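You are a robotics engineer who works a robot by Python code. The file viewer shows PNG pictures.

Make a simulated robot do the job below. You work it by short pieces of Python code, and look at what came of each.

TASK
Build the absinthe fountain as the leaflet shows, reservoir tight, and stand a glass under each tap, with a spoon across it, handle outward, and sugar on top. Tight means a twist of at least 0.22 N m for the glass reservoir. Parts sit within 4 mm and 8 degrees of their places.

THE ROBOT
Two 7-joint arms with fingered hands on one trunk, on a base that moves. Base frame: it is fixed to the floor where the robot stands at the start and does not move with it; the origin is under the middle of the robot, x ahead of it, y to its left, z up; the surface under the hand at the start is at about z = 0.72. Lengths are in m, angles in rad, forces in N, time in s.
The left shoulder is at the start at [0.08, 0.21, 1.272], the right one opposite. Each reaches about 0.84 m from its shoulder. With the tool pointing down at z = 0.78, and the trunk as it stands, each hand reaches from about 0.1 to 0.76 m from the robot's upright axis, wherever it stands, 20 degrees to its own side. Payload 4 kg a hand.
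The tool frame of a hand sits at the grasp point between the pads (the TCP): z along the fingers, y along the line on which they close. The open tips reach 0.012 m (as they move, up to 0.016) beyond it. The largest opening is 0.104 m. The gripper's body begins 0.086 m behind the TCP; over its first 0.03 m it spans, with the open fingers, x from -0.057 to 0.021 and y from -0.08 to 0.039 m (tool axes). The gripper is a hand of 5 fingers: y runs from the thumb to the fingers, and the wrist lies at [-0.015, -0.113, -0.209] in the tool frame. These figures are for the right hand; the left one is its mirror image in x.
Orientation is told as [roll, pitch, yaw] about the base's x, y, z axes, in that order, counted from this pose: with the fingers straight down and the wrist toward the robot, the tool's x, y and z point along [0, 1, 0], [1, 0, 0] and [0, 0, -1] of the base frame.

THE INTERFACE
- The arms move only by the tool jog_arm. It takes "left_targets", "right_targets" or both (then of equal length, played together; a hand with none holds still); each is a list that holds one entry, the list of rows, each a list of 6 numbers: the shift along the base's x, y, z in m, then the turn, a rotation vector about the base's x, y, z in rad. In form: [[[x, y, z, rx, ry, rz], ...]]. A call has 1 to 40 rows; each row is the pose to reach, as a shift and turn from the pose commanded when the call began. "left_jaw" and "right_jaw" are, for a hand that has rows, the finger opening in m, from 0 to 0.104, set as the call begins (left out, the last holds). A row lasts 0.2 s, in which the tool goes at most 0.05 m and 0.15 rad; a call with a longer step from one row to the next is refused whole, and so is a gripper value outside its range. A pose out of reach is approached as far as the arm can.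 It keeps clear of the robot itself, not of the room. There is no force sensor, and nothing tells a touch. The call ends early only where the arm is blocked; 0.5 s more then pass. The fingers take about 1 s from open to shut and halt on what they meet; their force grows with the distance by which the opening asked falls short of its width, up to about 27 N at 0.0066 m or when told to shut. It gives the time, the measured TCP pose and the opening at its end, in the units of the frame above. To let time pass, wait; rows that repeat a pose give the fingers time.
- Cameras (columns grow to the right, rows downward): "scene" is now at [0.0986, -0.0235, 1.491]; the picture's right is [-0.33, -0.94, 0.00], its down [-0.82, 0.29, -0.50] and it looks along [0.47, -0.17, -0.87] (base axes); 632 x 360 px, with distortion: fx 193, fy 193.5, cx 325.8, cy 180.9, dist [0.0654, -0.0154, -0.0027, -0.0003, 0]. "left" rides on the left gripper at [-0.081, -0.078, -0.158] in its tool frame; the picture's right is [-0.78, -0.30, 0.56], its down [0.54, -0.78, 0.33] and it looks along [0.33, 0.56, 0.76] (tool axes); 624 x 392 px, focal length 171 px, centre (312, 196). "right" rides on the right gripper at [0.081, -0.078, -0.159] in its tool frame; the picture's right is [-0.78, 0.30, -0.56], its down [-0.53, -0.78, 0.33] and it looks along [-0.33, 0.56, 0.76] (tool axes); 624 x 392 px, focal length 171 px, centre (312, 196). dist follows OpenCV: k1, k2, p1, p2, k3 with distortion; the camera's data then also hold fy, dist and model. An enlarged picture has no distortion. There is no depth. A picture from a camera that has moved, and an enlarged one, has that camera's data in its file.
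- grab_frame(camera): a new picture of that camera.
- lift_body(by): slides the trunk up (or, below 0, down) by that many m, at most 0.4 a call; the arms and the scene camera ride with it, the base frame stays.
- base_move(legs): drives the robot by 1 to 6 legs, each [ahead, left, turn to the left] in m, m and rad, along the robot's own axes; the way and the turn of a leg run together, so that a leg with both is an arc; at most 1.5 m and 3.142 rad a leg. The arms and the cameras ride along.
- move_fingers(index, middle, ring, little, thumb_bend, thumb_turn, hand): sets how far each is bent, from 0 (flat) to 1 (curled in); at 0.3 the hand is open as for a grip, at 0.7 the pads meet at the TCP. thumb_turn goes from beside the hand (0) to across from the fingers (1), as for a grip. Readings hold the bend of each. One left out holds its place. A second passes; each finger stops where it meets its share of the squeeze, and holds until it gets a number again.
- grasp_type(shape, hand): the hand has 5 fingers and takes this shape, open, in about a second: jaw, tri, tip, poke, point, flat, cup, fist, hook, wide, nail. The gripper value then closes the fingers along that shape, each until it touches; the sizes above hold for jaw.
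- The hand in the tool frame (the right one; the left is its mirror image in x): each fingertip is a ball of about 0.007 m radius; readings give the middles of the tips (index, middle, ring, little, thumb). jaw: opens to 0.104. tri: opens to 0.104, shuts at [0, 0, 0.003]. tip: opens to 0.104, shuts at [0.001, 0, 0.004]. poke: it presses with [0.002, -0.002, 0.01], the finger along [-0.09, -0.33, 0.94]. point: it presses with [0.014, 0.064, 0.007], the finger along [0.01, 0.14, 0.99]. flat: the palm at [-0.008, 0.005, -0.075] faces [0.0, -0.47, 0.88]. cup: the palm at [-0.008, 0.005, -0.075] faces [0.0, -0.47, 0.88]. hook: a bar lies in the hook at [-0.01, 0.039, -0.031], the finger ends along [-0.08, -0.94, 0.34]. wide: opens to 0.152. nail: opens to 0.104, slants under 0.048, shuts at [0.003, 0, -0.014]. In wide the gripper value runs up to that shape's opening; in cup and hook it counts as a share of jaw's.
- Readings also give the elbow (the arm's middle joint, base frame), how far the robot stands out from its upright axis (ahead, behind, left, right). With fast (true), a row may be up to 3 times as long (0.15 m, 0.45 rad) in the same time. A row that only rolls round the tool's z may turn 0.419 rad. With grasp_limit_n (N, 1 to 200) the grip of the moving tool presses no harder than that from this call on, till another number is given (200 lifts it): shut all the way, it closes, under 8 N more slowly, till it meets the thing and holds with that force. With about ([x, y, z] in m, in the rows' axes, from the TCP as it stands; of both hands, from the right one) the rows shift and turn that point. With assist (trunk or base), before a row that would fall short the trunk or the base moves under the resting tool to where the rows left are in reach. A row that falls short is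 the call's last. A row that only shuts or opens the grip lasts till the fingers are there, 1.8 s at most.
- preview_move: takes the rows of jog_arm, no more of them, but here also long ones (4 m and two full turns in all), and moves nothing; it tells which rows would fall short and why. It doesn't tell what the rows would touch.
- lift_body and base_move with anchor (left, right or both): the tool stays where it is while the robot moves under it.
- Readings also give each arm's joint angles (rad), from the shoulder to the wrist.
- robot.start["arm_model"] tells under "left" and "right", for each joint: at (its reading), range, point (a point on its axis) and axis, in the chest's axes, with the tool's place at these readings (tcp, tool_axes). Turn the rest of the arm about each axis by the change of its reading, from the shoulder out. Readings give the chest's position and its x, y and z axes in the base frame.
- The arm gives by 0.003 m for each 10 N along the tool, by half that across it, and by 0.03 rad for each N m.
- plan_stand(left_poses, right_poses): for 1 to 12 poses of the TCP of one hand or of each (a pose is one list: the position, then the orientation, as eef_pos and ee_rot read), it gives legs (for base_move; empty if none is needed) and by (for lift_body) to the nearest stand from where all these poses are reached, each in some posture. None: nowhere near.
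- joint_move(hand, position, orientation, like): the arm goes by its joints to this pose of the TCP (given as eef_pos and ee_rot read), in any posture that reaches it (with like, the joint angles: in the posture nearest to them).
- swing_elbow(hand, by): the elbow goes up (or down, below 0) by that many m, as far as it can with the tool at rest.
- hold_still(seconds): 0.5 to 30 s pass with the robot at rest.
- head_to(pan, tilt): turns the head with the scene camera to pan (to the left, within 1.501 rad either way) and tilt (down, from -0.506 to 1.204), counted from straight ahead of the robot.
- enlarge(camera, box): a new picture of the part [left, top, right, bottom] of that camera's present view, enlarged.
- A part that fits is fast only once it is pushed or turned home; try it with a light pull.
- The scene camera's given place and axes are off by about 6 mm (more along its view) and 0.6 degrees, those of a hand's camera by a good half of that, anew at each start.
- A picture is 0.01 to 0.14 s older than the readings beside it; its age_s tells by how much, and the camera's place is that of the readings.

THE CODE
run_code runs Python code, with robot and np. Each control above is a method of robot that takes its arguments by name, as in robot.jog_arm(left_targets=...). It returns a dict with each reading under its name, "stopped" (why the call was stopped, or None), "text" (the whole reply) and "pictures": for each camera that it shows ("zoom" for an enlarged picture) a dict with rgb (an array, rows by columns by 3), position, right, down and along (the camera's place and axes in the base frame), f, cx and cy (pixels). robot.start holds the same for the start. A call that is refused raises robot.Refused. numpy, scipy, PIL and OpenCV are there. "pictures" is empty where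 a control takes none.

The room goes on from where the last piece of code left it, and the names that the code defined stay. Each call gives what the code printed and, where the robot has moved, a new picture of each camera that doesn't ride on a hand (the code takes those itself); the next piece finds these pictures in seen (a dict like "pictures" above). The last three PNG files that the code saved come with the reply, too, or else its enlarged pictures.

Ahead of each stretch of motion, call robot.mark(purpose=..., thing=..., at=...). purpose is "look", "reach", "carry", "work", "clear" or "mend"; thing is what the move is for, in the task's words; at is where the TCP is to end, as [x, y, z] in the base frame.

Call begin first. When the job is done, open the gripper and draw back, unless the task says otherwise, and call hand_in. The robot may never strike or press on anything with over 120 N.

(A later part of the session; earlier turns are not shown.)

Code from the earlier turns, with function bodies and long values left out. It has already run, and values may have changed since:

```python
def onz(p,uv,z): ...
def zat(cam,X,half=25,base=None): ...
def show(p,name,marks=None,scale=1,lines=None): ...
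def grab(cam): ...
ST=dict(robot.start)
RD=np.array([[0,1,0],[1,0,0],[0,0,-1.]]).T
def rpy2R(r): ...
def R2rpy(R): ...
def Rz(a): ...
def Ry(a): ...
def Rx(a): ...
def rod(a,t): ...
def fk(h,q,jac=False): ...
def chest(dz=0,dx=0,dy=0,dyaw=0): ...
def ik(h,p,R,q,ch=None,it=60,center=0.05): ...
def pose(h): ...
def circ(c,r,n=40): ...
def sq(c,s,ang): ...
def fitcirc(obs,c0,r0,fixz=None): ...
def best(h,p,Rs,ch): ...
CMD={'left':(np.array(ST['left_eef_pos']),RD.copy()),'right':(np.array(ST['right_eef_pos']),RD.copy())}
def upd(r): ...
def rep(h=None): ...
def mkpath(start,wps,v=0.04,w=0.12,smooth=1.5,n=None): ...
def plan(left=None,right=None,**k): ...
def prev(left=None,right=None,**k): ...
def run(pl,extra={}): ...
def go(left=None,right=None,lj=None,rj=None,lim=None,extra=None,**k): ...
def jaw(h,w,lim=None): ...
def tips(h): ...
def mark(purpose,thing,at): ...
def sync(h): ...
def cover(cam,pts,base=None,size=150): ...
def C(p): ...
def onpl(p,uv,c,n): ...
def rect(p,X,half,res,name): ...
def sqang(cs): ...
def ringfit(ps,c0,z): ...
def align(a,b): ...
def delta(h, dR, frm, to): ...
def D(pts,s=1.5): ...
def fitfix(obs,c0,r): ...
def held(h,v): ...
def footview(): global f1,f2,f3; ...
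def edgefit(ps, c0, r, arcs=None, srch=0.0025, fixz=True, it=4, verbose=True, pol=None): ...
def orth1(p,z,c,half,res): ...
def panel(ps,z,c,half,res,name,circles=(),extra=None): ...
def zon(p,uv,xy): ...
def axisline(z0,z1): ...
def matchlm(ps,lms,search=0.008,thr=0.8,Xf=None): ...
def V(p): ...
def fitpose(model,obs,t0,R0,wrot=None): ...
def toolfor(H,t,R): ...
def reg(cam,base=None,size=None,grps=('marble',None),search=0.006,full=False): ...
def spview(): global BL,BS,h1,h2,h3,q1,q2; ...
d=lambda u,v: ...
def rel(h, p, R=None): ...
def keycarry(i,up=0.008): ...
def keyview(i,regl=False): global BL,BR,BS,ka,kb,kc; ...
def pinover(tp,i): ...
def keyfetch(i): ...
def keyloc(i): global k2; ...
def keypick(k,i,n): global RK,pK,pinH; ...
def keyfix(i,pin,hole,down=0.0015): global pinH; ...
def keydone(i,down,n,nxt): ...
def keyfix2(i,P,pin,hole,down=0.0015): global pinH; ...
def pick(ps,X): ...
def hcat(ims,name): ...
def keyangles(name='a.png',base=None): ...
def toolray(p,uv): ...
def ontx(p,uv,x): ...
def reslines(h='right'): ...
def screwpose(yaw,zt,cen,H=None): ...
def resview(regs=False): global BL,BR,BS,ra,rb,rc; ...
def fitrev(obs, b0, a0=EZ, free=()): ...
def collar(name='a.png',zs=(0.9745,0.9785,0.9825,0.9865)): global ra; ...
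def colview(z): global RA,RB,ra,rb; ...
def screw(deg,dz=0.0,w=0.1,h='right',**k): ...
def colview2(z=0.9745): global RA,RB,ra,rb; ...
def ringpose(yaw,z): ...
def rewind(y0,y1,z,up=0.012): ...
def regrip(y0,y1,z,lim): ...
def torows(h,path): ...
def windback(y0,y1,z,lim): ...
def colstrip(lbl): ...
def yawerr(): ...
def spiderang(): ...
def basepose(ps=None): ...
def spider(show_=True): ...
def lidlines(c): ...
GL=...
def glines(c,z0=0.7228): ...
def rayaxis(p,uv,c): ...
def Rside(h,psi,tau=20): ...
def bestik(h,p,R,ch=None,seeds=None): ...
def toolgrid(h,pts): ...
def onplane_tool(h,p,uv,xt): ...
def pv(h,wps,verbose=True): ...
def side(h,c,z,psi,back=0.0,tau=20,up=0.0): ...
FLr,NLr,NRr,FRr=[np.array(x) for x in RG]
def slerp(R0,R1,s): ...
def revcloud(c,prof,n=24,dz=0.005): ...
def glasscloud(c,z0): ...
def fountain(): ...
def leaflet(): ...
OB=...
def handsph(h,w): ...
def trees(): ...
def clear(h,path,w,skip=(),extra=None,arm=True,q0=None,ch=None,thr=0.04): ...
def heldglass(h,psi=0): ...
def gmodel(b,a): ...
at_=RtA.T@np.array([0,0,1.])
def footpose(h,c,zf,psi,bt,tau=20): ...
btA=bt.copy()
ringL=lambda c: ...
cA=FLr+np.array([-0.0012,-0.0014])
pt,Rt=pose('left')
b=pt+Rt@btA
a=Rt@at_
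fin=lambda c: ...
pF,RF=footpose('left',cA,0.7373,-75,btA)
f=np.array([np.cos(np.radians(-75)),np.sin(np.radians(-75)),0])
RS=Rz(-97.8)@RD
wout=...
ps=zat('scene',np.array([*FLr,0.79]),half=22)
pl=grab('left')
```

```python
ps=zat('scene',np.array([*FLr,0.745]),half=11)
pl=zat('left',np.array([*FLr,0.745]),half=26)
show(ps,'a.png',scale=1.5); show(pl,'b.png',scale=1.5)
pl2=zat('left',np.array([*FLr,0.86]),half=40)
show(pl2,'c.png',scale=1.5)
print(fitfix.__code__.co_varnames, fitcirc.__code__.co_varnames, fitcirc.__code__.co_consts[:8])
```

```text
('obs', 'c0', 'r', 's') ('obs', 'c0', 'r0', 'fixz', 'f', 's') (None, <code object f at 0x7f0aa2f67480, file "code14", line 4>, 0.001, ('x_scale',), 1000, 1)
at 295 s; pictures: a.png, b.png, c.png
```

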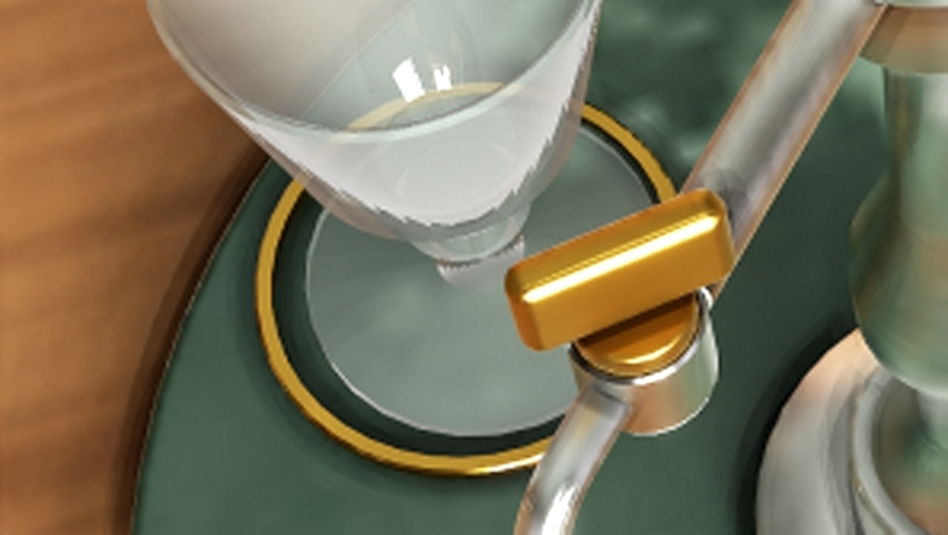

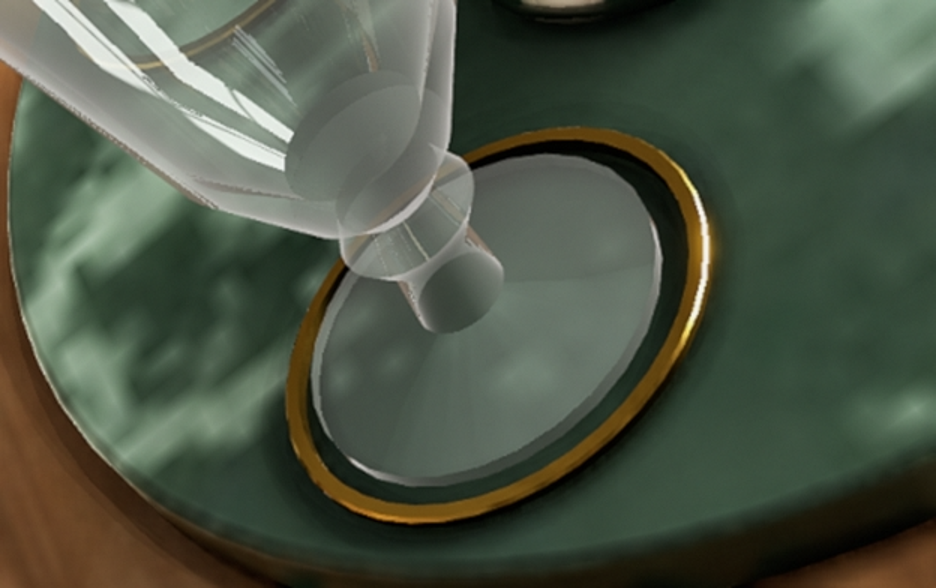

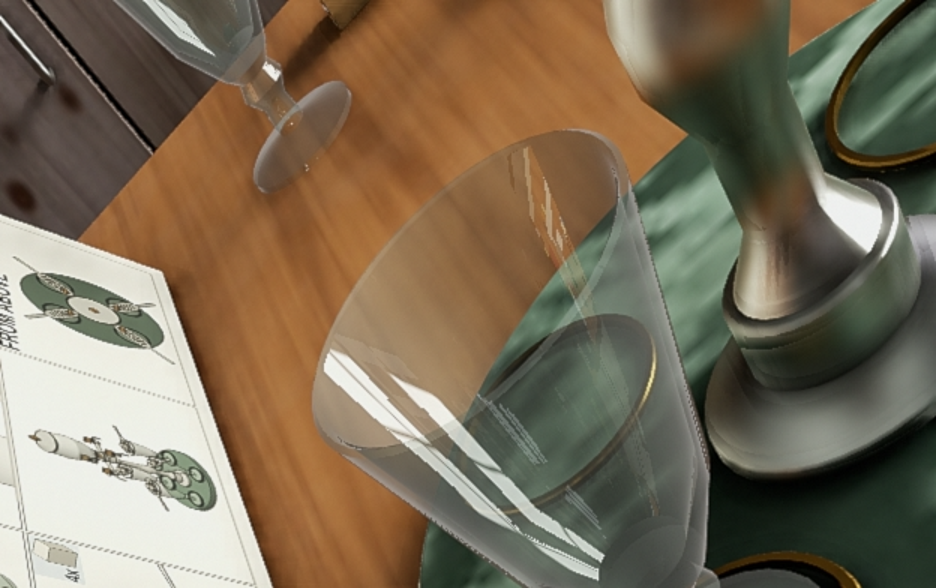

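```python
def circz(p,pts,z,r=None):
    P=np.array([onz(p,uv,z)[:2] for uv in D(pts)])
    from scipy.optimize import least_squares
    c0=P.mean(0)
    if r is None:
        s=least_squares(lambda x:np.linalg.norm(P-x[:2],axis=1)-x[2],[*c0,0.03],x_scale=1e-3)
        return s.x[:2],s.x[2],np.abs(s.fun).max()
    A=np.column_stack([2*P,np.ones(len(P))]); c0=np.linalg.lstsq(A,(P**2).sum(1),rcond=None)[0][:2]
    s=least_squares(lambda x:np.linalg.norm(P-x,axis=1)-r,c0,x_scale=1e-3)
    return s.x,r,np.abs(s.fun).max()
r1=circz(ps,[(295,192),(264,270),(275,350),(330,425),(400,457),(470,465),(535,453),(600,120),(645,160),(668,198),(470,89),(400,98)],0.7405)
f1=circz(ps,[(325,215),(306,280),(320,355),(370,412),(440,435),(520,428),(565,405),(600,138),(635,170),(655,205)],0.7395)
print('scene',r1,f1,(f1[0]-r1[0])*1000)
r2=circz(pl,[(480,153),(560,133),(640,148),(690,195),(703,255),(675,350),(600,435),(510,495),(420,513),(340,490),(298,420),(305,340),(335,280)],0.7405)
f2=circz(pl,[(480,170),(550,154),(615,172),(652,215),(657,265),(630,340),(570,410),(490,465),(410,482),(345,460),(318,400),(325,330),(345,285)],0.7403)
print('left',r2,f2,(f2[0]-r2[0])*1000)
```

```text
scene (array([ 0.5248, -0.0835]), np.float64(0.03723795672467572), np.float64(0.0011375778696152417)) (array([ 0.5247, -0.0857]), np.float64(0.03218926711181544), np.float64(0.0011702365412424552)) [-0.0288 -2.2708]
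left (array([ 0.5251, -0.0803]), np.float64(0.036943476923035616), np.float64(0.000700435064795113)) (array([ 0.5256, -0.083 ]), np.float64(0.031535191875950594), np.float64(0.0010415657026013637)) [ 0.5628 -2.6636]
at 295 s; pictures: none, as the robot has not moved
```

```python
GP={'FL':FLr+np.array([0.0003,-0.0024])}
OB['gA']=glasscloud(GP['FL'],0.7384)
p0,R0=CMD['right']
RC=Rside('right',15)
wC=[(np.array([0.33,-0.44,1.08]),slerp(R0,RC,0.35)),(np.array([0.22,-0.53,0.96]),slerp(R0,RC,0.75)),side('right',GL['C'],0.82,15,0.075,up=0.045),side('right',GL['C'],0.82,15,0.05,up=0.018)+(0.02,),side('right',GL['C'],0.82,15,0.0015)+(0.015,)]
pathC=mkpath(CMD['right'],wC)
qC=clear('right',pathC,0.09,thr=0.06)
print(np.round(qC,2))
btR=RC.T@(np.array([*GL['C'],0.7228])-wC[-1][0])
wN=[side('right',GL['C'],0.85,15,0.0015)+(0.02,),footpose('right',(0.262,-0.38),0.765,35,btR),footpose('right',(0.285,-0.21),0.762,55,btR),footpose('right',NLr-0.03*np.array([0.574,0.819]),0.760,55,btR),footpose('right',NLr,0.757,55,btR)+(0.02,),footpose('right',NLr,0.748,55,btR)+(0.012,)]
q=clear('right',mkpath(pathC[-1],wN),0.058,skip=('gC',),extra=heldglass('right'),q0=qC,thr=0.06)
print(np.round(q,2))
_=pv('right',wC+wN+[footpose('right',NLr,0.738,55,btR),footpose('right',NLr-0.08*np.array([0.574,0.819]),0.745,55,btR)])
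```

```text
right 24 rows: {'gB': (48, 'tip', 23), 'gC': (10, 'ring', 23)}
[ 0.74 -0.04  0.94  1.21  1.4  -1.33 -0.55]
right 17 rows: {'fountain': (31, 'pip', 15), 'marble': (10, 'held', 16), 'gB': (38, 'held', 0), 'table': (7, 'held', 0)}
[ 0.61 -0.77 -0.33  1.65  1.72 -0.66 -0.93]
every row is in reach
right fingertips at the last pose, as now bent (base frame): [[0.394, -0.186, 0.853], [0.391, -0.19, 0.836], [0.387, -0.198, 0.823], [0.366, -0.213, 0.813], [0.256, -0.093, 0.848]]
at 295 s; pictures: scene
```

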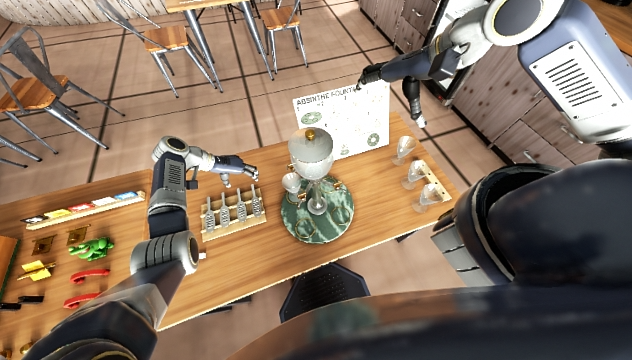

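```python
mark('reach','glass',[*GL['C'],0.82])
r=robot.grasp_type(shape='tri',hand='right'); upd(r)
r=go(right=wC[:4],rj=0.09)
rep('right')
pr=grab('right')
show(pr,'a.png',lines=sum([glines(GL[k]) for k in 'BCD'],[]),marks=list(tips('right')),scale=2)
ps=zat('scene',np.array([*GL['C'],0.80]),half=34)
show(ps,'b.png',lines=glines(GL['C']),scale=1.5)
```

```text
right [ 0.2039 -0.5407  0.838 ] [ 69.7  -0.1 -75.1] w 0.0903 err mm [1.2 0.2 0. ] deg [-0.18  0.23 -0.12] q [1.552, 0.058, 0.346, 1.208, 1.276, -1.525, -0.529]
t 301.4 stopped None chest [0.0521, -0.0029, 1.2693] [0.0496, -0.0037, -0.133]
at 301 s; pictures: scene, a.png, b.png
```

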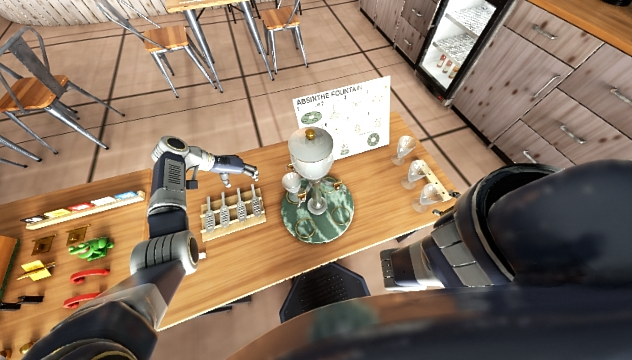

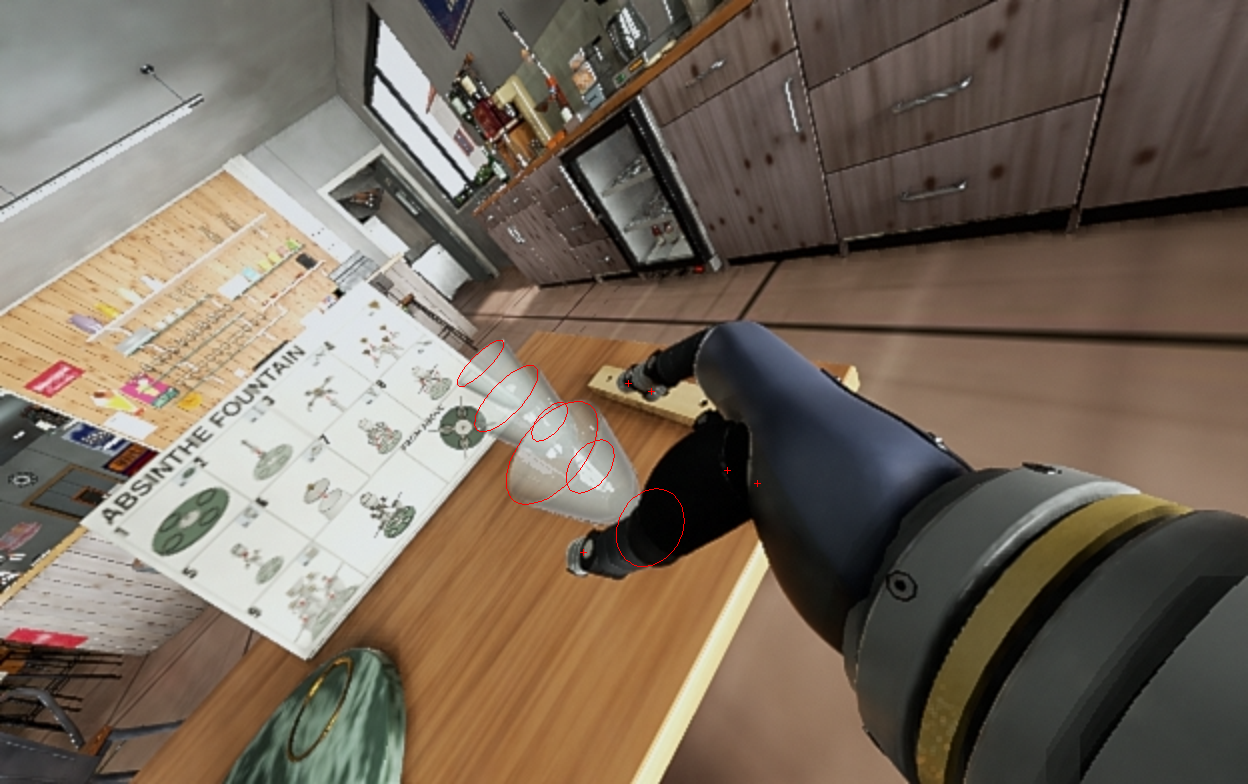

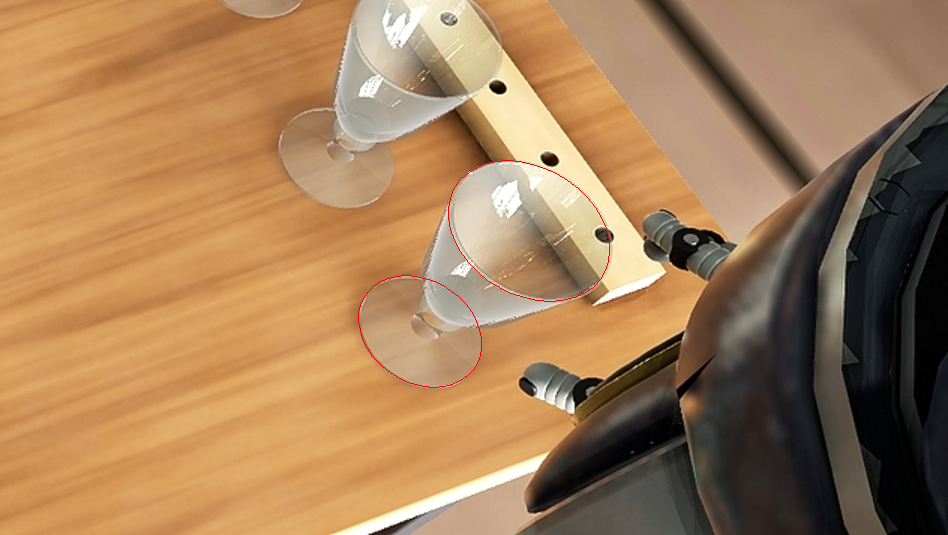

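```python
r=go(right=[side('right',GL['C'],0.82,15,0.0025)+(0.015,)])
r=jaw('right',0.0,lim=10)
rep('right'); print(ST['right_fingertips']); print(ST['right_elbow'])
ptC,RtC=pose('right')
btC=RtC.T@(np.array([*GL['C'],0.7228])-ptC); atC=RtC.T@np.array([0,0,1.]); print(btC,btR)
pr=zat('right',np.array([*GL['C'],0.80]),half=70)
show(pr,'a.png',lines=glines(GL['C']),marks=list(tips('right')),scale=1.5)
ps=zat('scene',np.array([*GL['C'],0.80]),half=26)
show(ps,'b.png',lines=glines(GL['C']),scale=1.5)
u55=np.array([0.574,0.819])
wN=[side('right',GL['C'],0.85,15,0.0025)+(0.02,),footpose('right',(0.262,-0.38),0.765,35,btC),footpose('right',(0.285,-0.21),0.762,55,btC),footpose('right',NLr-0.03*u55,0.760,55,btC),footpose('right',NLr,0.757,55,btC)+(0.02,),footpose('right',NLr,0.748,55,btC)+(0.012,)]
_=prev(right=wN+[footpose('right',NLr,0.738,55,btC),footpose('right',NLr-0.08*u55,0.745,55,btC)])
```

```text
right [ 0.2509 -0.5274  0.8198] [ 69.7  -0.1 -75.1] w 0.0585 err mm [ 2.3  1.2 -0.2] deg [-0.13  0.25 -0.06] q [1.449, -0.026, 0.269, 1.222, 1.363, -1.354, -0.553]
t 304.4 stopped None chest [0.0523, -0.0029, 1.2693] [0.0496, -0.0037, -0.133]
[[0.0099, 0.0382, 0.0039], [-0.0096, 0.0361, 0.0034], [-0.0244, -0.0075, -0.057], [-0.0362, -0.0083, -0.0631], [0.0002, -0.0358, 0.0031]]
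[0.1049, -0.1922, 0.9683]
[-0.091   0.0005  0.0336] [-0.0908  0.      0.0347]
20 rows: every row is in reach
right fingertips at the last pose, as now bent (base frame): [[0.367, -0.144, 0.85], [0.362, -0.148, 0.833], [0.291, -0.175, 0.839], [0.285, -0.182, 0.83], [0.304, -0.105, 0.842]]
at 304 s; pictures: scene, a.png, b.png
```

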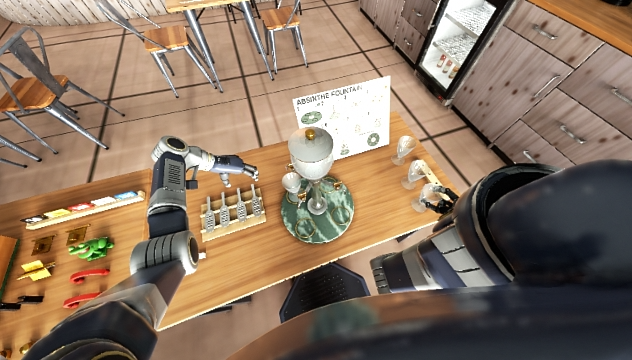

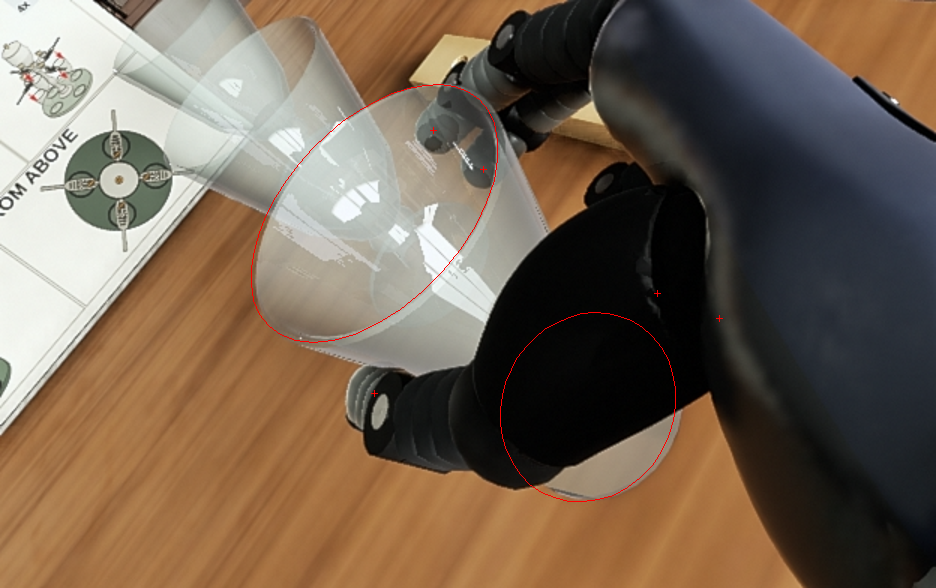

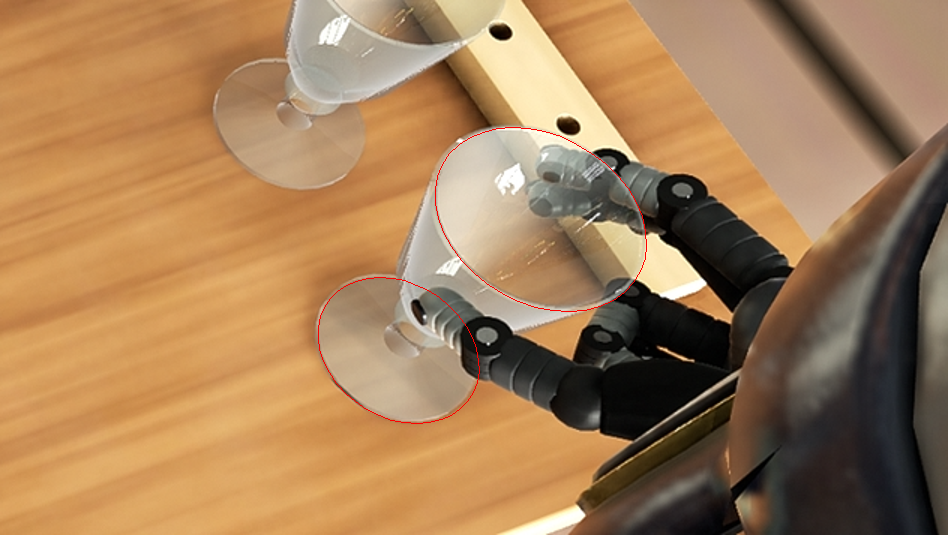

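```python
mark('carry','glass',[*NLr,0.835])
r=go(right=wN[:3])
rep('right'); print(ST['right_elbow'])
pt,Rt=pose('right'); b=pt+Rt@btC; a=Rt@atC; print(b,a)
ps=zat('scene',b+[0,0,0.06],half=26)
show(ps,'b.png',lines=gmodel(b,a),scale=1.5)
pr=grab('right'); show(pr,'a.png',lines=gmodel(b,a)+ringL(NLr),scale=2)
_=prev(right=wN[3:]+[footpose('right',NLr,0.738,55,btC),footpose('right',NLr-0.08*u55,0.745,55,btC)])
```

```text
right [ 0.2868 -0.2086  0.8607] [ 70.    0.1 -35.1] w 0.0564 err mm [2.4 1.4 1.7] deg [ 0.08  0.08 -0.12] q [1.311, -0.618, 0.131, 1.709, 1.269, -1.705, -0.756]
t 307.8 stopped None chest [0.0532, -0.0033, 1.2702] [0.0496, -0.0037, -0.133]
[0.0829, -0.0335, 1.0358]
[ 0.2873 -0.2084  0.7637] [-0.0004 -0.0058  1.    ]
10 rows: every row is in reach
right fingertips at the last pose, as now bent (base frame): [[0.367, -0.144, 0.85], [0.362, -0.148, 0.833], [0.289, -0.184, 0.842], [0.283, -0.189, 0.832], [0.305, -0.106, 0.842]]
at 308 s; pictures: scene, b.png, a.png
```

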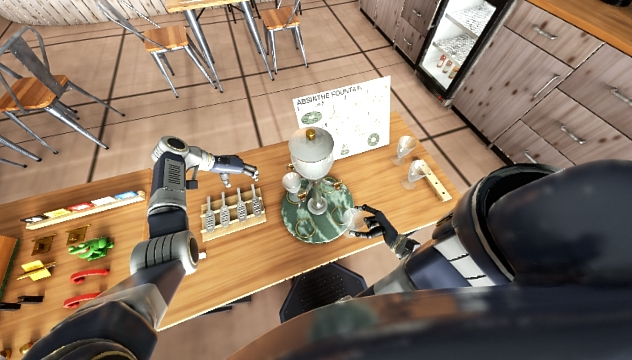

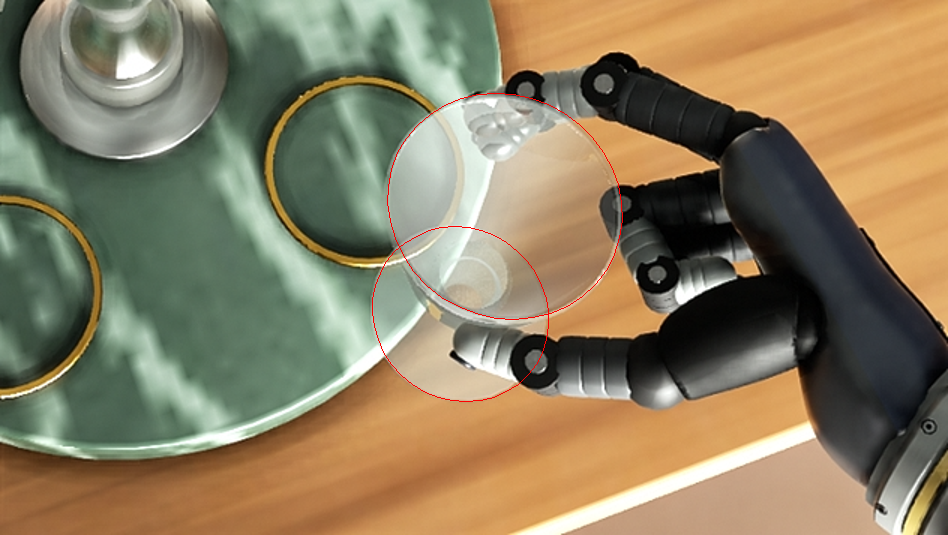

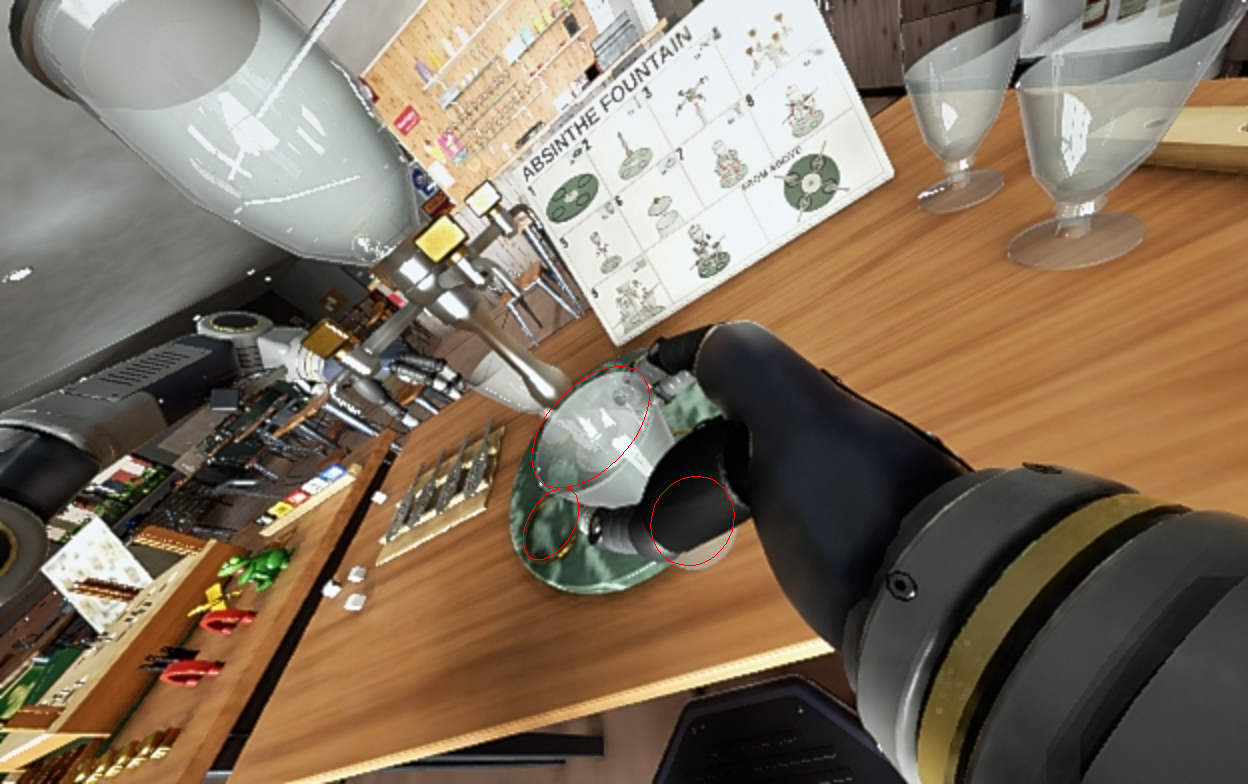

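```python
r=go(right=[wN[3]+(0.03,)]+wN[4:])
rep('right'); print(ST['right_elbow'])
pt,Rt=pose('right'); b=pt+Rt@btC; a=Rt@atC; print(b,a)
ps=zat('scene',b+[0,0,0.03],half=19)
show(ps,'b.png',scale=1.5,lines=gmodel(b,a)[:1])
pr=zat('right',b,half=40); show(pr,'a.png',scale=1.5)
pl=zat('left',b,half=28); show(pl,'c.png',scale=1.5)
```

```text
right [ 0.3775 -0.063   0.8455] [ 69.9   0.1 -35.1] w 0.0564 err mm [ 0.4 -0.1  0.5] deg [-0.02  0.15 -0.12] q [1.405, -0.972, -0.248, 1.658, 1.164, -1.286, -1.028]
t 310.1 stopped None chest [0.052, -0.0037, 1.27] [0.0496, -0.0037, -0.133]
[0.0875, 0.036, 1.1167]
[ 0.3779 -0.063   0.7485] [ 0.0007 -0.0042  1.    ]
at 310 s; pictures: scene, b.png, a.png, c.png
```

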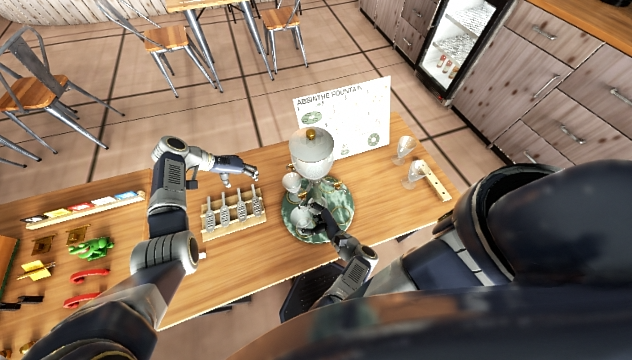

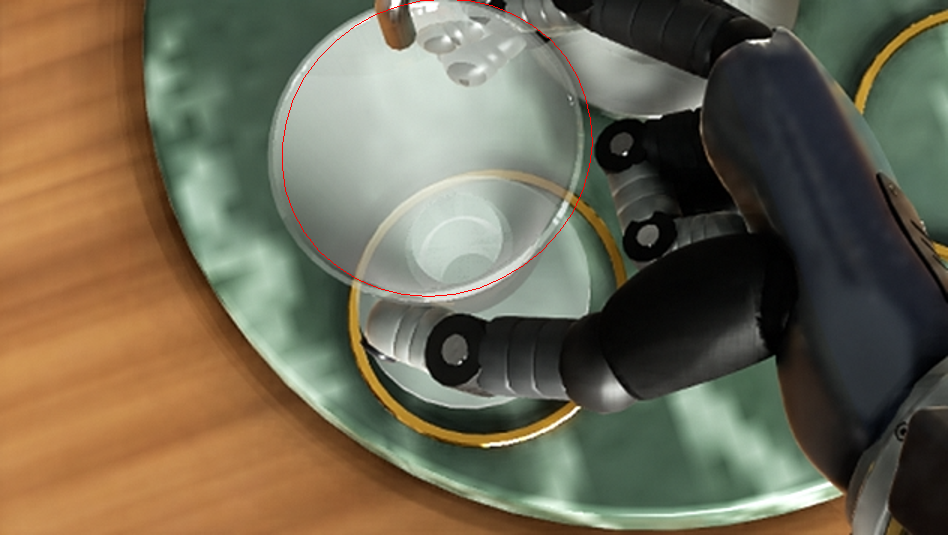

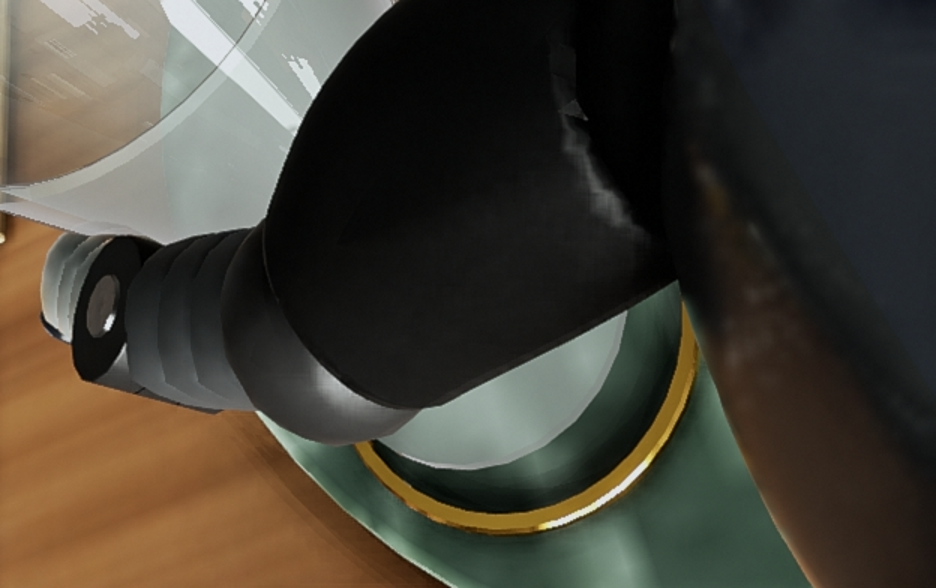

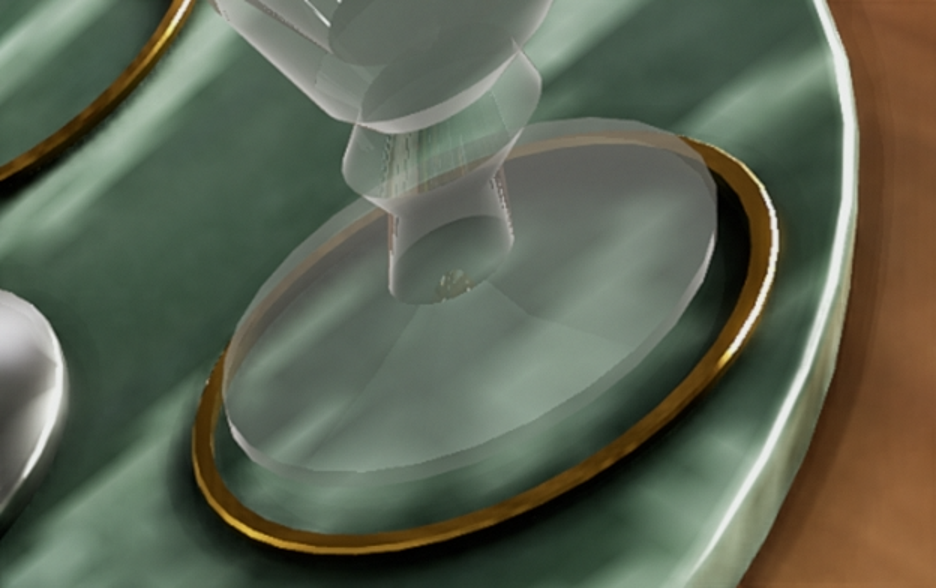

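```python
rs=circz(ps,[(355,300),(375,235),(430,185),(495,174),(560,190),(605,230),(622,275),(575,410),(490,442),(420,425),(365,365)],0.7405,0.0372)
rl=circz(pl,[(222,362),(203,440),(235,510),(330,545),(450,530),(580,480),(690,395),(755,300),(767,215),(720,155)],0.7405,0.0372)
rr=circz(pr,[(362,445),(420,502),(500,523),(590,497),(655,435),(688,360),(690,310)],0.7405,0.0372)
print(rs,rl,rr)
for zf in (0.746,0.748,0.750,0.752):
    fs=circz(ps,[(378,362),(420,398),(470,408),(515,398),(590,305),(586,260),(565,215)],zf+0.0,0.032)
    fl=circz(pl,[(226,420),(255,470),(340,486),(450,470),(560,420),(650,345),(705,270)],zf,0.032)
    fl2=circz(pl,[(360,197),(300,240),(250,305),(228,365),(520,130),(600,116),(680,137),(712,180)],zf+0.002,0.032)
    fr=circz(pr,[(375,440),(420,463),(475,468),(540,445),(595,395),(622,335)],zf,0.032)
    print(zf,[np.round((a_[0]-b_[0])*1000,1) for a_,b_ in ((fs,rs),(fl,rl),(fl2,rl),(fr,rr))],[round(x[2]*1000,1) for x in (fs,fl,fl2,fr)])
print(circz(ps,[(268,160),(300,65),(370,8),(585,140),(555,235),(430,302),(320,262)],0.7485+0.1242,0.0363))
```

```text
(array([ 0.3779, -0.0635]), 0.0372, np.float64(0.0012816727025897062)) (array([ 0.3794, -0.0625]), 0.0372, np.float64(0.0010451996379353262)) (array([ 0.3759, -0.0648]), 0.0372, np.float64(0.0001858585951771477))
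0.746 [array([3.4, 2.3]), array([ 0.6, -1.5]), array([-0.4, -2.2]), array([3.6, 3.2])] [np.float64(0.4), np.float64(0.7), np.float64(0.9), np.float64(0.2)]
0.748 [array([2.9, 2.4]), array([1.8, 0.2]), array([1.3, 0. ]), array([2.8, 2.7])] [np.float64(0.4), np.float64(0.6), np.float64(0.9), np.float64(0.2)]
0.75 [array([2.4, 2.5]), array([3. , 1.8]), array([3.1, 2.3]), array([2. , 2.2])] [np.float64(0.5), np.float64(0.6), np.float64(0.9), np.float64(0.1)]
0.752 [array([1.9, 2.6]), array([4.3, 3.5]), array([4.8, 4.5]), array([1.1, 1.7])] [np.float64(0.5), np.float64(0.6), np.float64(1.1), np.float64(0.1)]
(array([ 0.3788, -0.0612]), 0.0363, np.float64(0.001461977678504825))
at 310 s; pictures: none, as the robot has not moved
```

```python
cC=NLr+np.array([-0.0025,-0.0022])
r=go(right=[footpose('right',cC,0.744,55,btC)+(0.004,),footpose('right',cC,0.7375,55,btC)+(0.004,)])
rep('right')
pt,Rt=pose('right'); b=pt+Rt@btC; a=Rt@atC; print(b,a)
ps=zat('scene',b+[0,0,0.03],half=19)
show(ps,'b.png',scale=1.5)
pr=zat('right',b,half=40); show(pr,'a.png',scale=1.5)
pl=zat('left',b,half=28); show(pl,'c.png',scale=1.5)
```

```text
right [ 0.3751 -0.0651  0.8361] [ 70.    0.1 -35.1] w 0.0562 err mm [ 0.5 -0.   1.6] deg [ 0.05  0.04 -0.12] q [1.405, -0.939, -0.237, 1.616, 1.18, -1.292, -1.044]
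t 311.4 stopped None chest [0.052, -0.0037, 1.27] [0.0496, -0.0037, -0.133]
[ 0.3757 -0.065   0.7391] [-0.0012 -0.0052  1.    ]
at 311 s; pictures: scene, b.png, a.png, c.png
```

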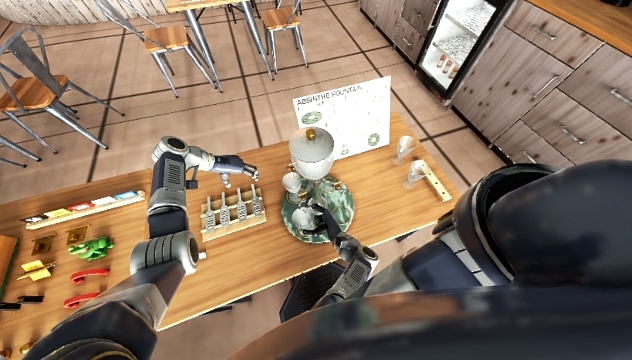

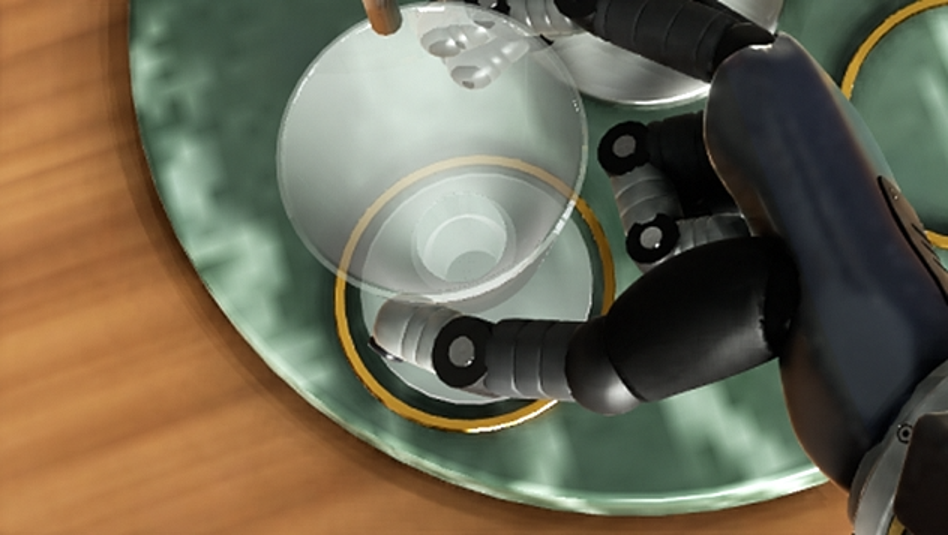

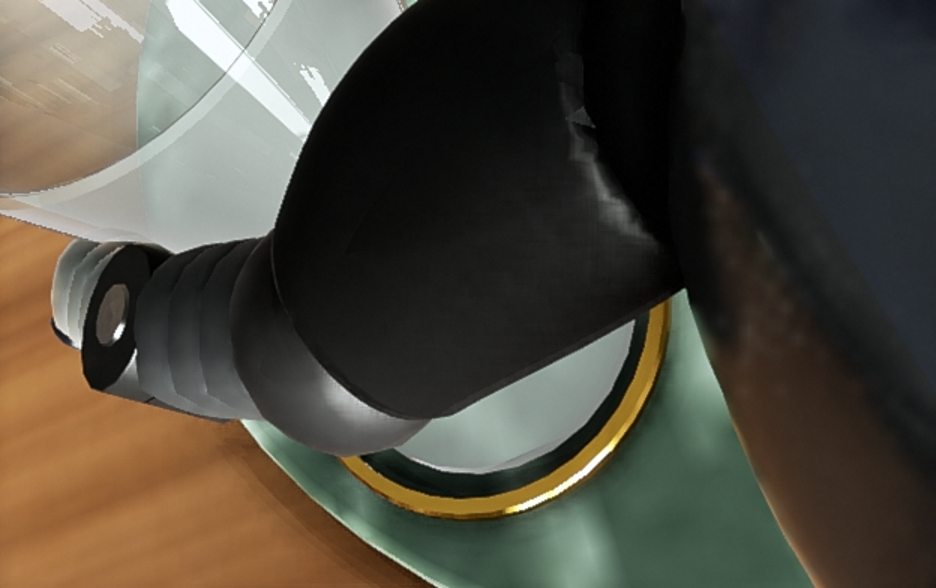

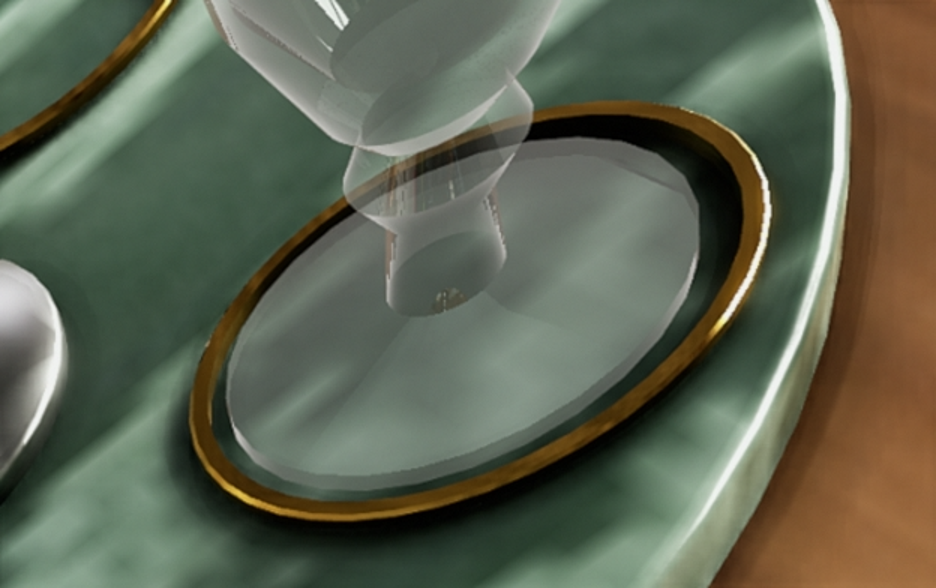

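```python
pF,RF=footpose('right',cC+np.array([-0.0003,0]),0.7362,55,btC)
r=go(right=[(pF,RF,0.002)])
mark('clear','glass',list(pF-0.075*np.array([*u55,0])))
r=jaw('right',0.084)
rep('right')
OB['gC']=glasscloud(NLr,0.7384)
ps=zat('scene',np.array([*NLr,0.79]),half=22)
show(ps,'b.png',lines=fin(NLr)+ringL(NLr),scale=1.5)
U55=np.array([*u55,0])
wout=[(pF-U55*0.075+[0,0,0.006],RF,0.025)]
wB=[side('right',(0.275,-0.25),0.85,52),side('right',(0.255,-0.43),0.865,38),side('right',GL['B'],0.82,25,0.08,up=0.04),side('right',GL['B'],0.82,25,0.05,up=0.018)+(0.02,),side('right',GL['B'],0.82,25,0.0025)+(0.015,)]
_=clear('right',mkpath(CMD['right'],wout+wB),0.088,thr=0.06,arm=False)
_=prev(right=wout+wB)
```

```text
right [ 0.377  -0.0648  0.8337] [ 69.9   0.1 -35.1] w 0.0847 err mm [2.7 0.3 0.5] deg [-0.02  0.15 -0.12] q [1.405, -0.934, -0.237, 1.606, 1.18, -1.288, -1.049]
t 313.6 stopped None chest [0.0518, -0.0037, 1.27] [0.0496, -0.0037, -0.133]
right 22 rows: {'fountain': (19, 'dip', 0), 'gB': (11, 'ring', 21), 'gC': (10, 'tip', 0), 'gD': (57, 'tip', 21)}
22 rows: every row is in reach
right fingertips at the last pose, as now bent (base frame): [[0.382, -0.599, 0.828], [0.377, -0.602, 0.812], [0.296, -0.579, 0.817], [0.286, -0.581, 0.808], [0.336, -0.511, 0.82]]
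at 314 s; pictures: scene, b.png
```

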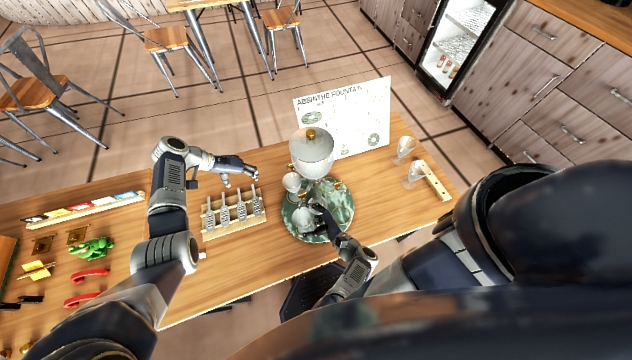

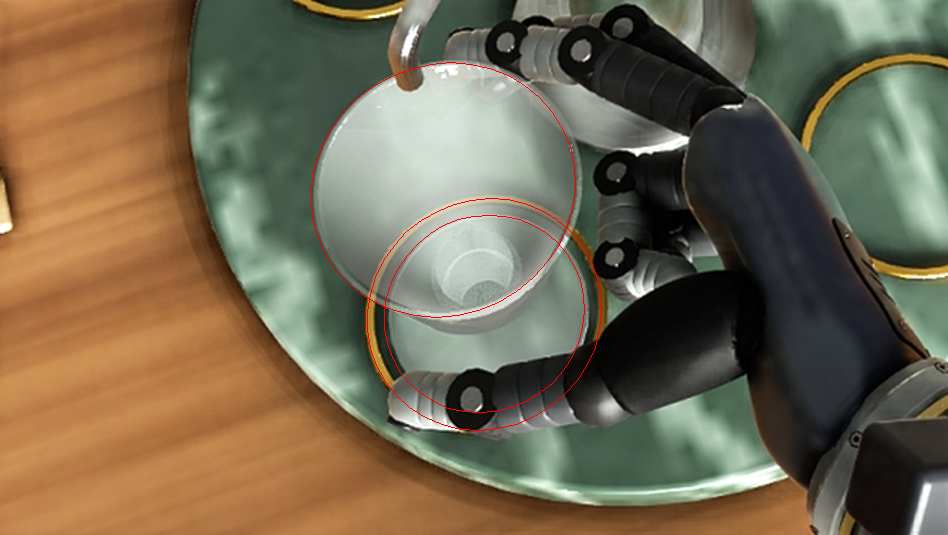

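```python
r=go(right=wout)
mark('reach','glass',[*GL['B'],0.82])
r=go(right=wB[:4],rj=0.09)
rep('right'); print(ST['right_elbow'])
ps=zat('scene',np.array([*NLr,0.79]),half=22)
show(ps,'c.png',lines=fin(NLr)+ringL(NLr),scale=1.5)
pr=zat('right',np.array([*GL['B'],0.80]),half=90)
show(pr,'a.png',lines=sum([glines(GL[k]) for k in 'BD'],[]),marks=list(tips('right')),scale=1.5)
ps=zat('scene',np.array([*GL['B'],0.80]),half=30)
show(ps,'b.png',lines=glines(GL['B'])+glines(GL['D']),scale=1.5)
```

```text
right [ 0.311  -0.5787  0.8384] [ 70.    0.1 -64.9] w 0.0904 err mm [ 0.3 -0.6  0.4] deg [0.09 0.09 0.14] q [1.3, 0.234, 0.278, 1.023, 1.276, -1.374, -0.494]
t 319.1 stopped None chest [0.0528, -0.0047, 1.2694] [0.0496, -0.0037, -0.133]
[0.1133, -0.2698, 0.9714]
at 319 s; pictures: scene, c.png, a.png, b.png
```

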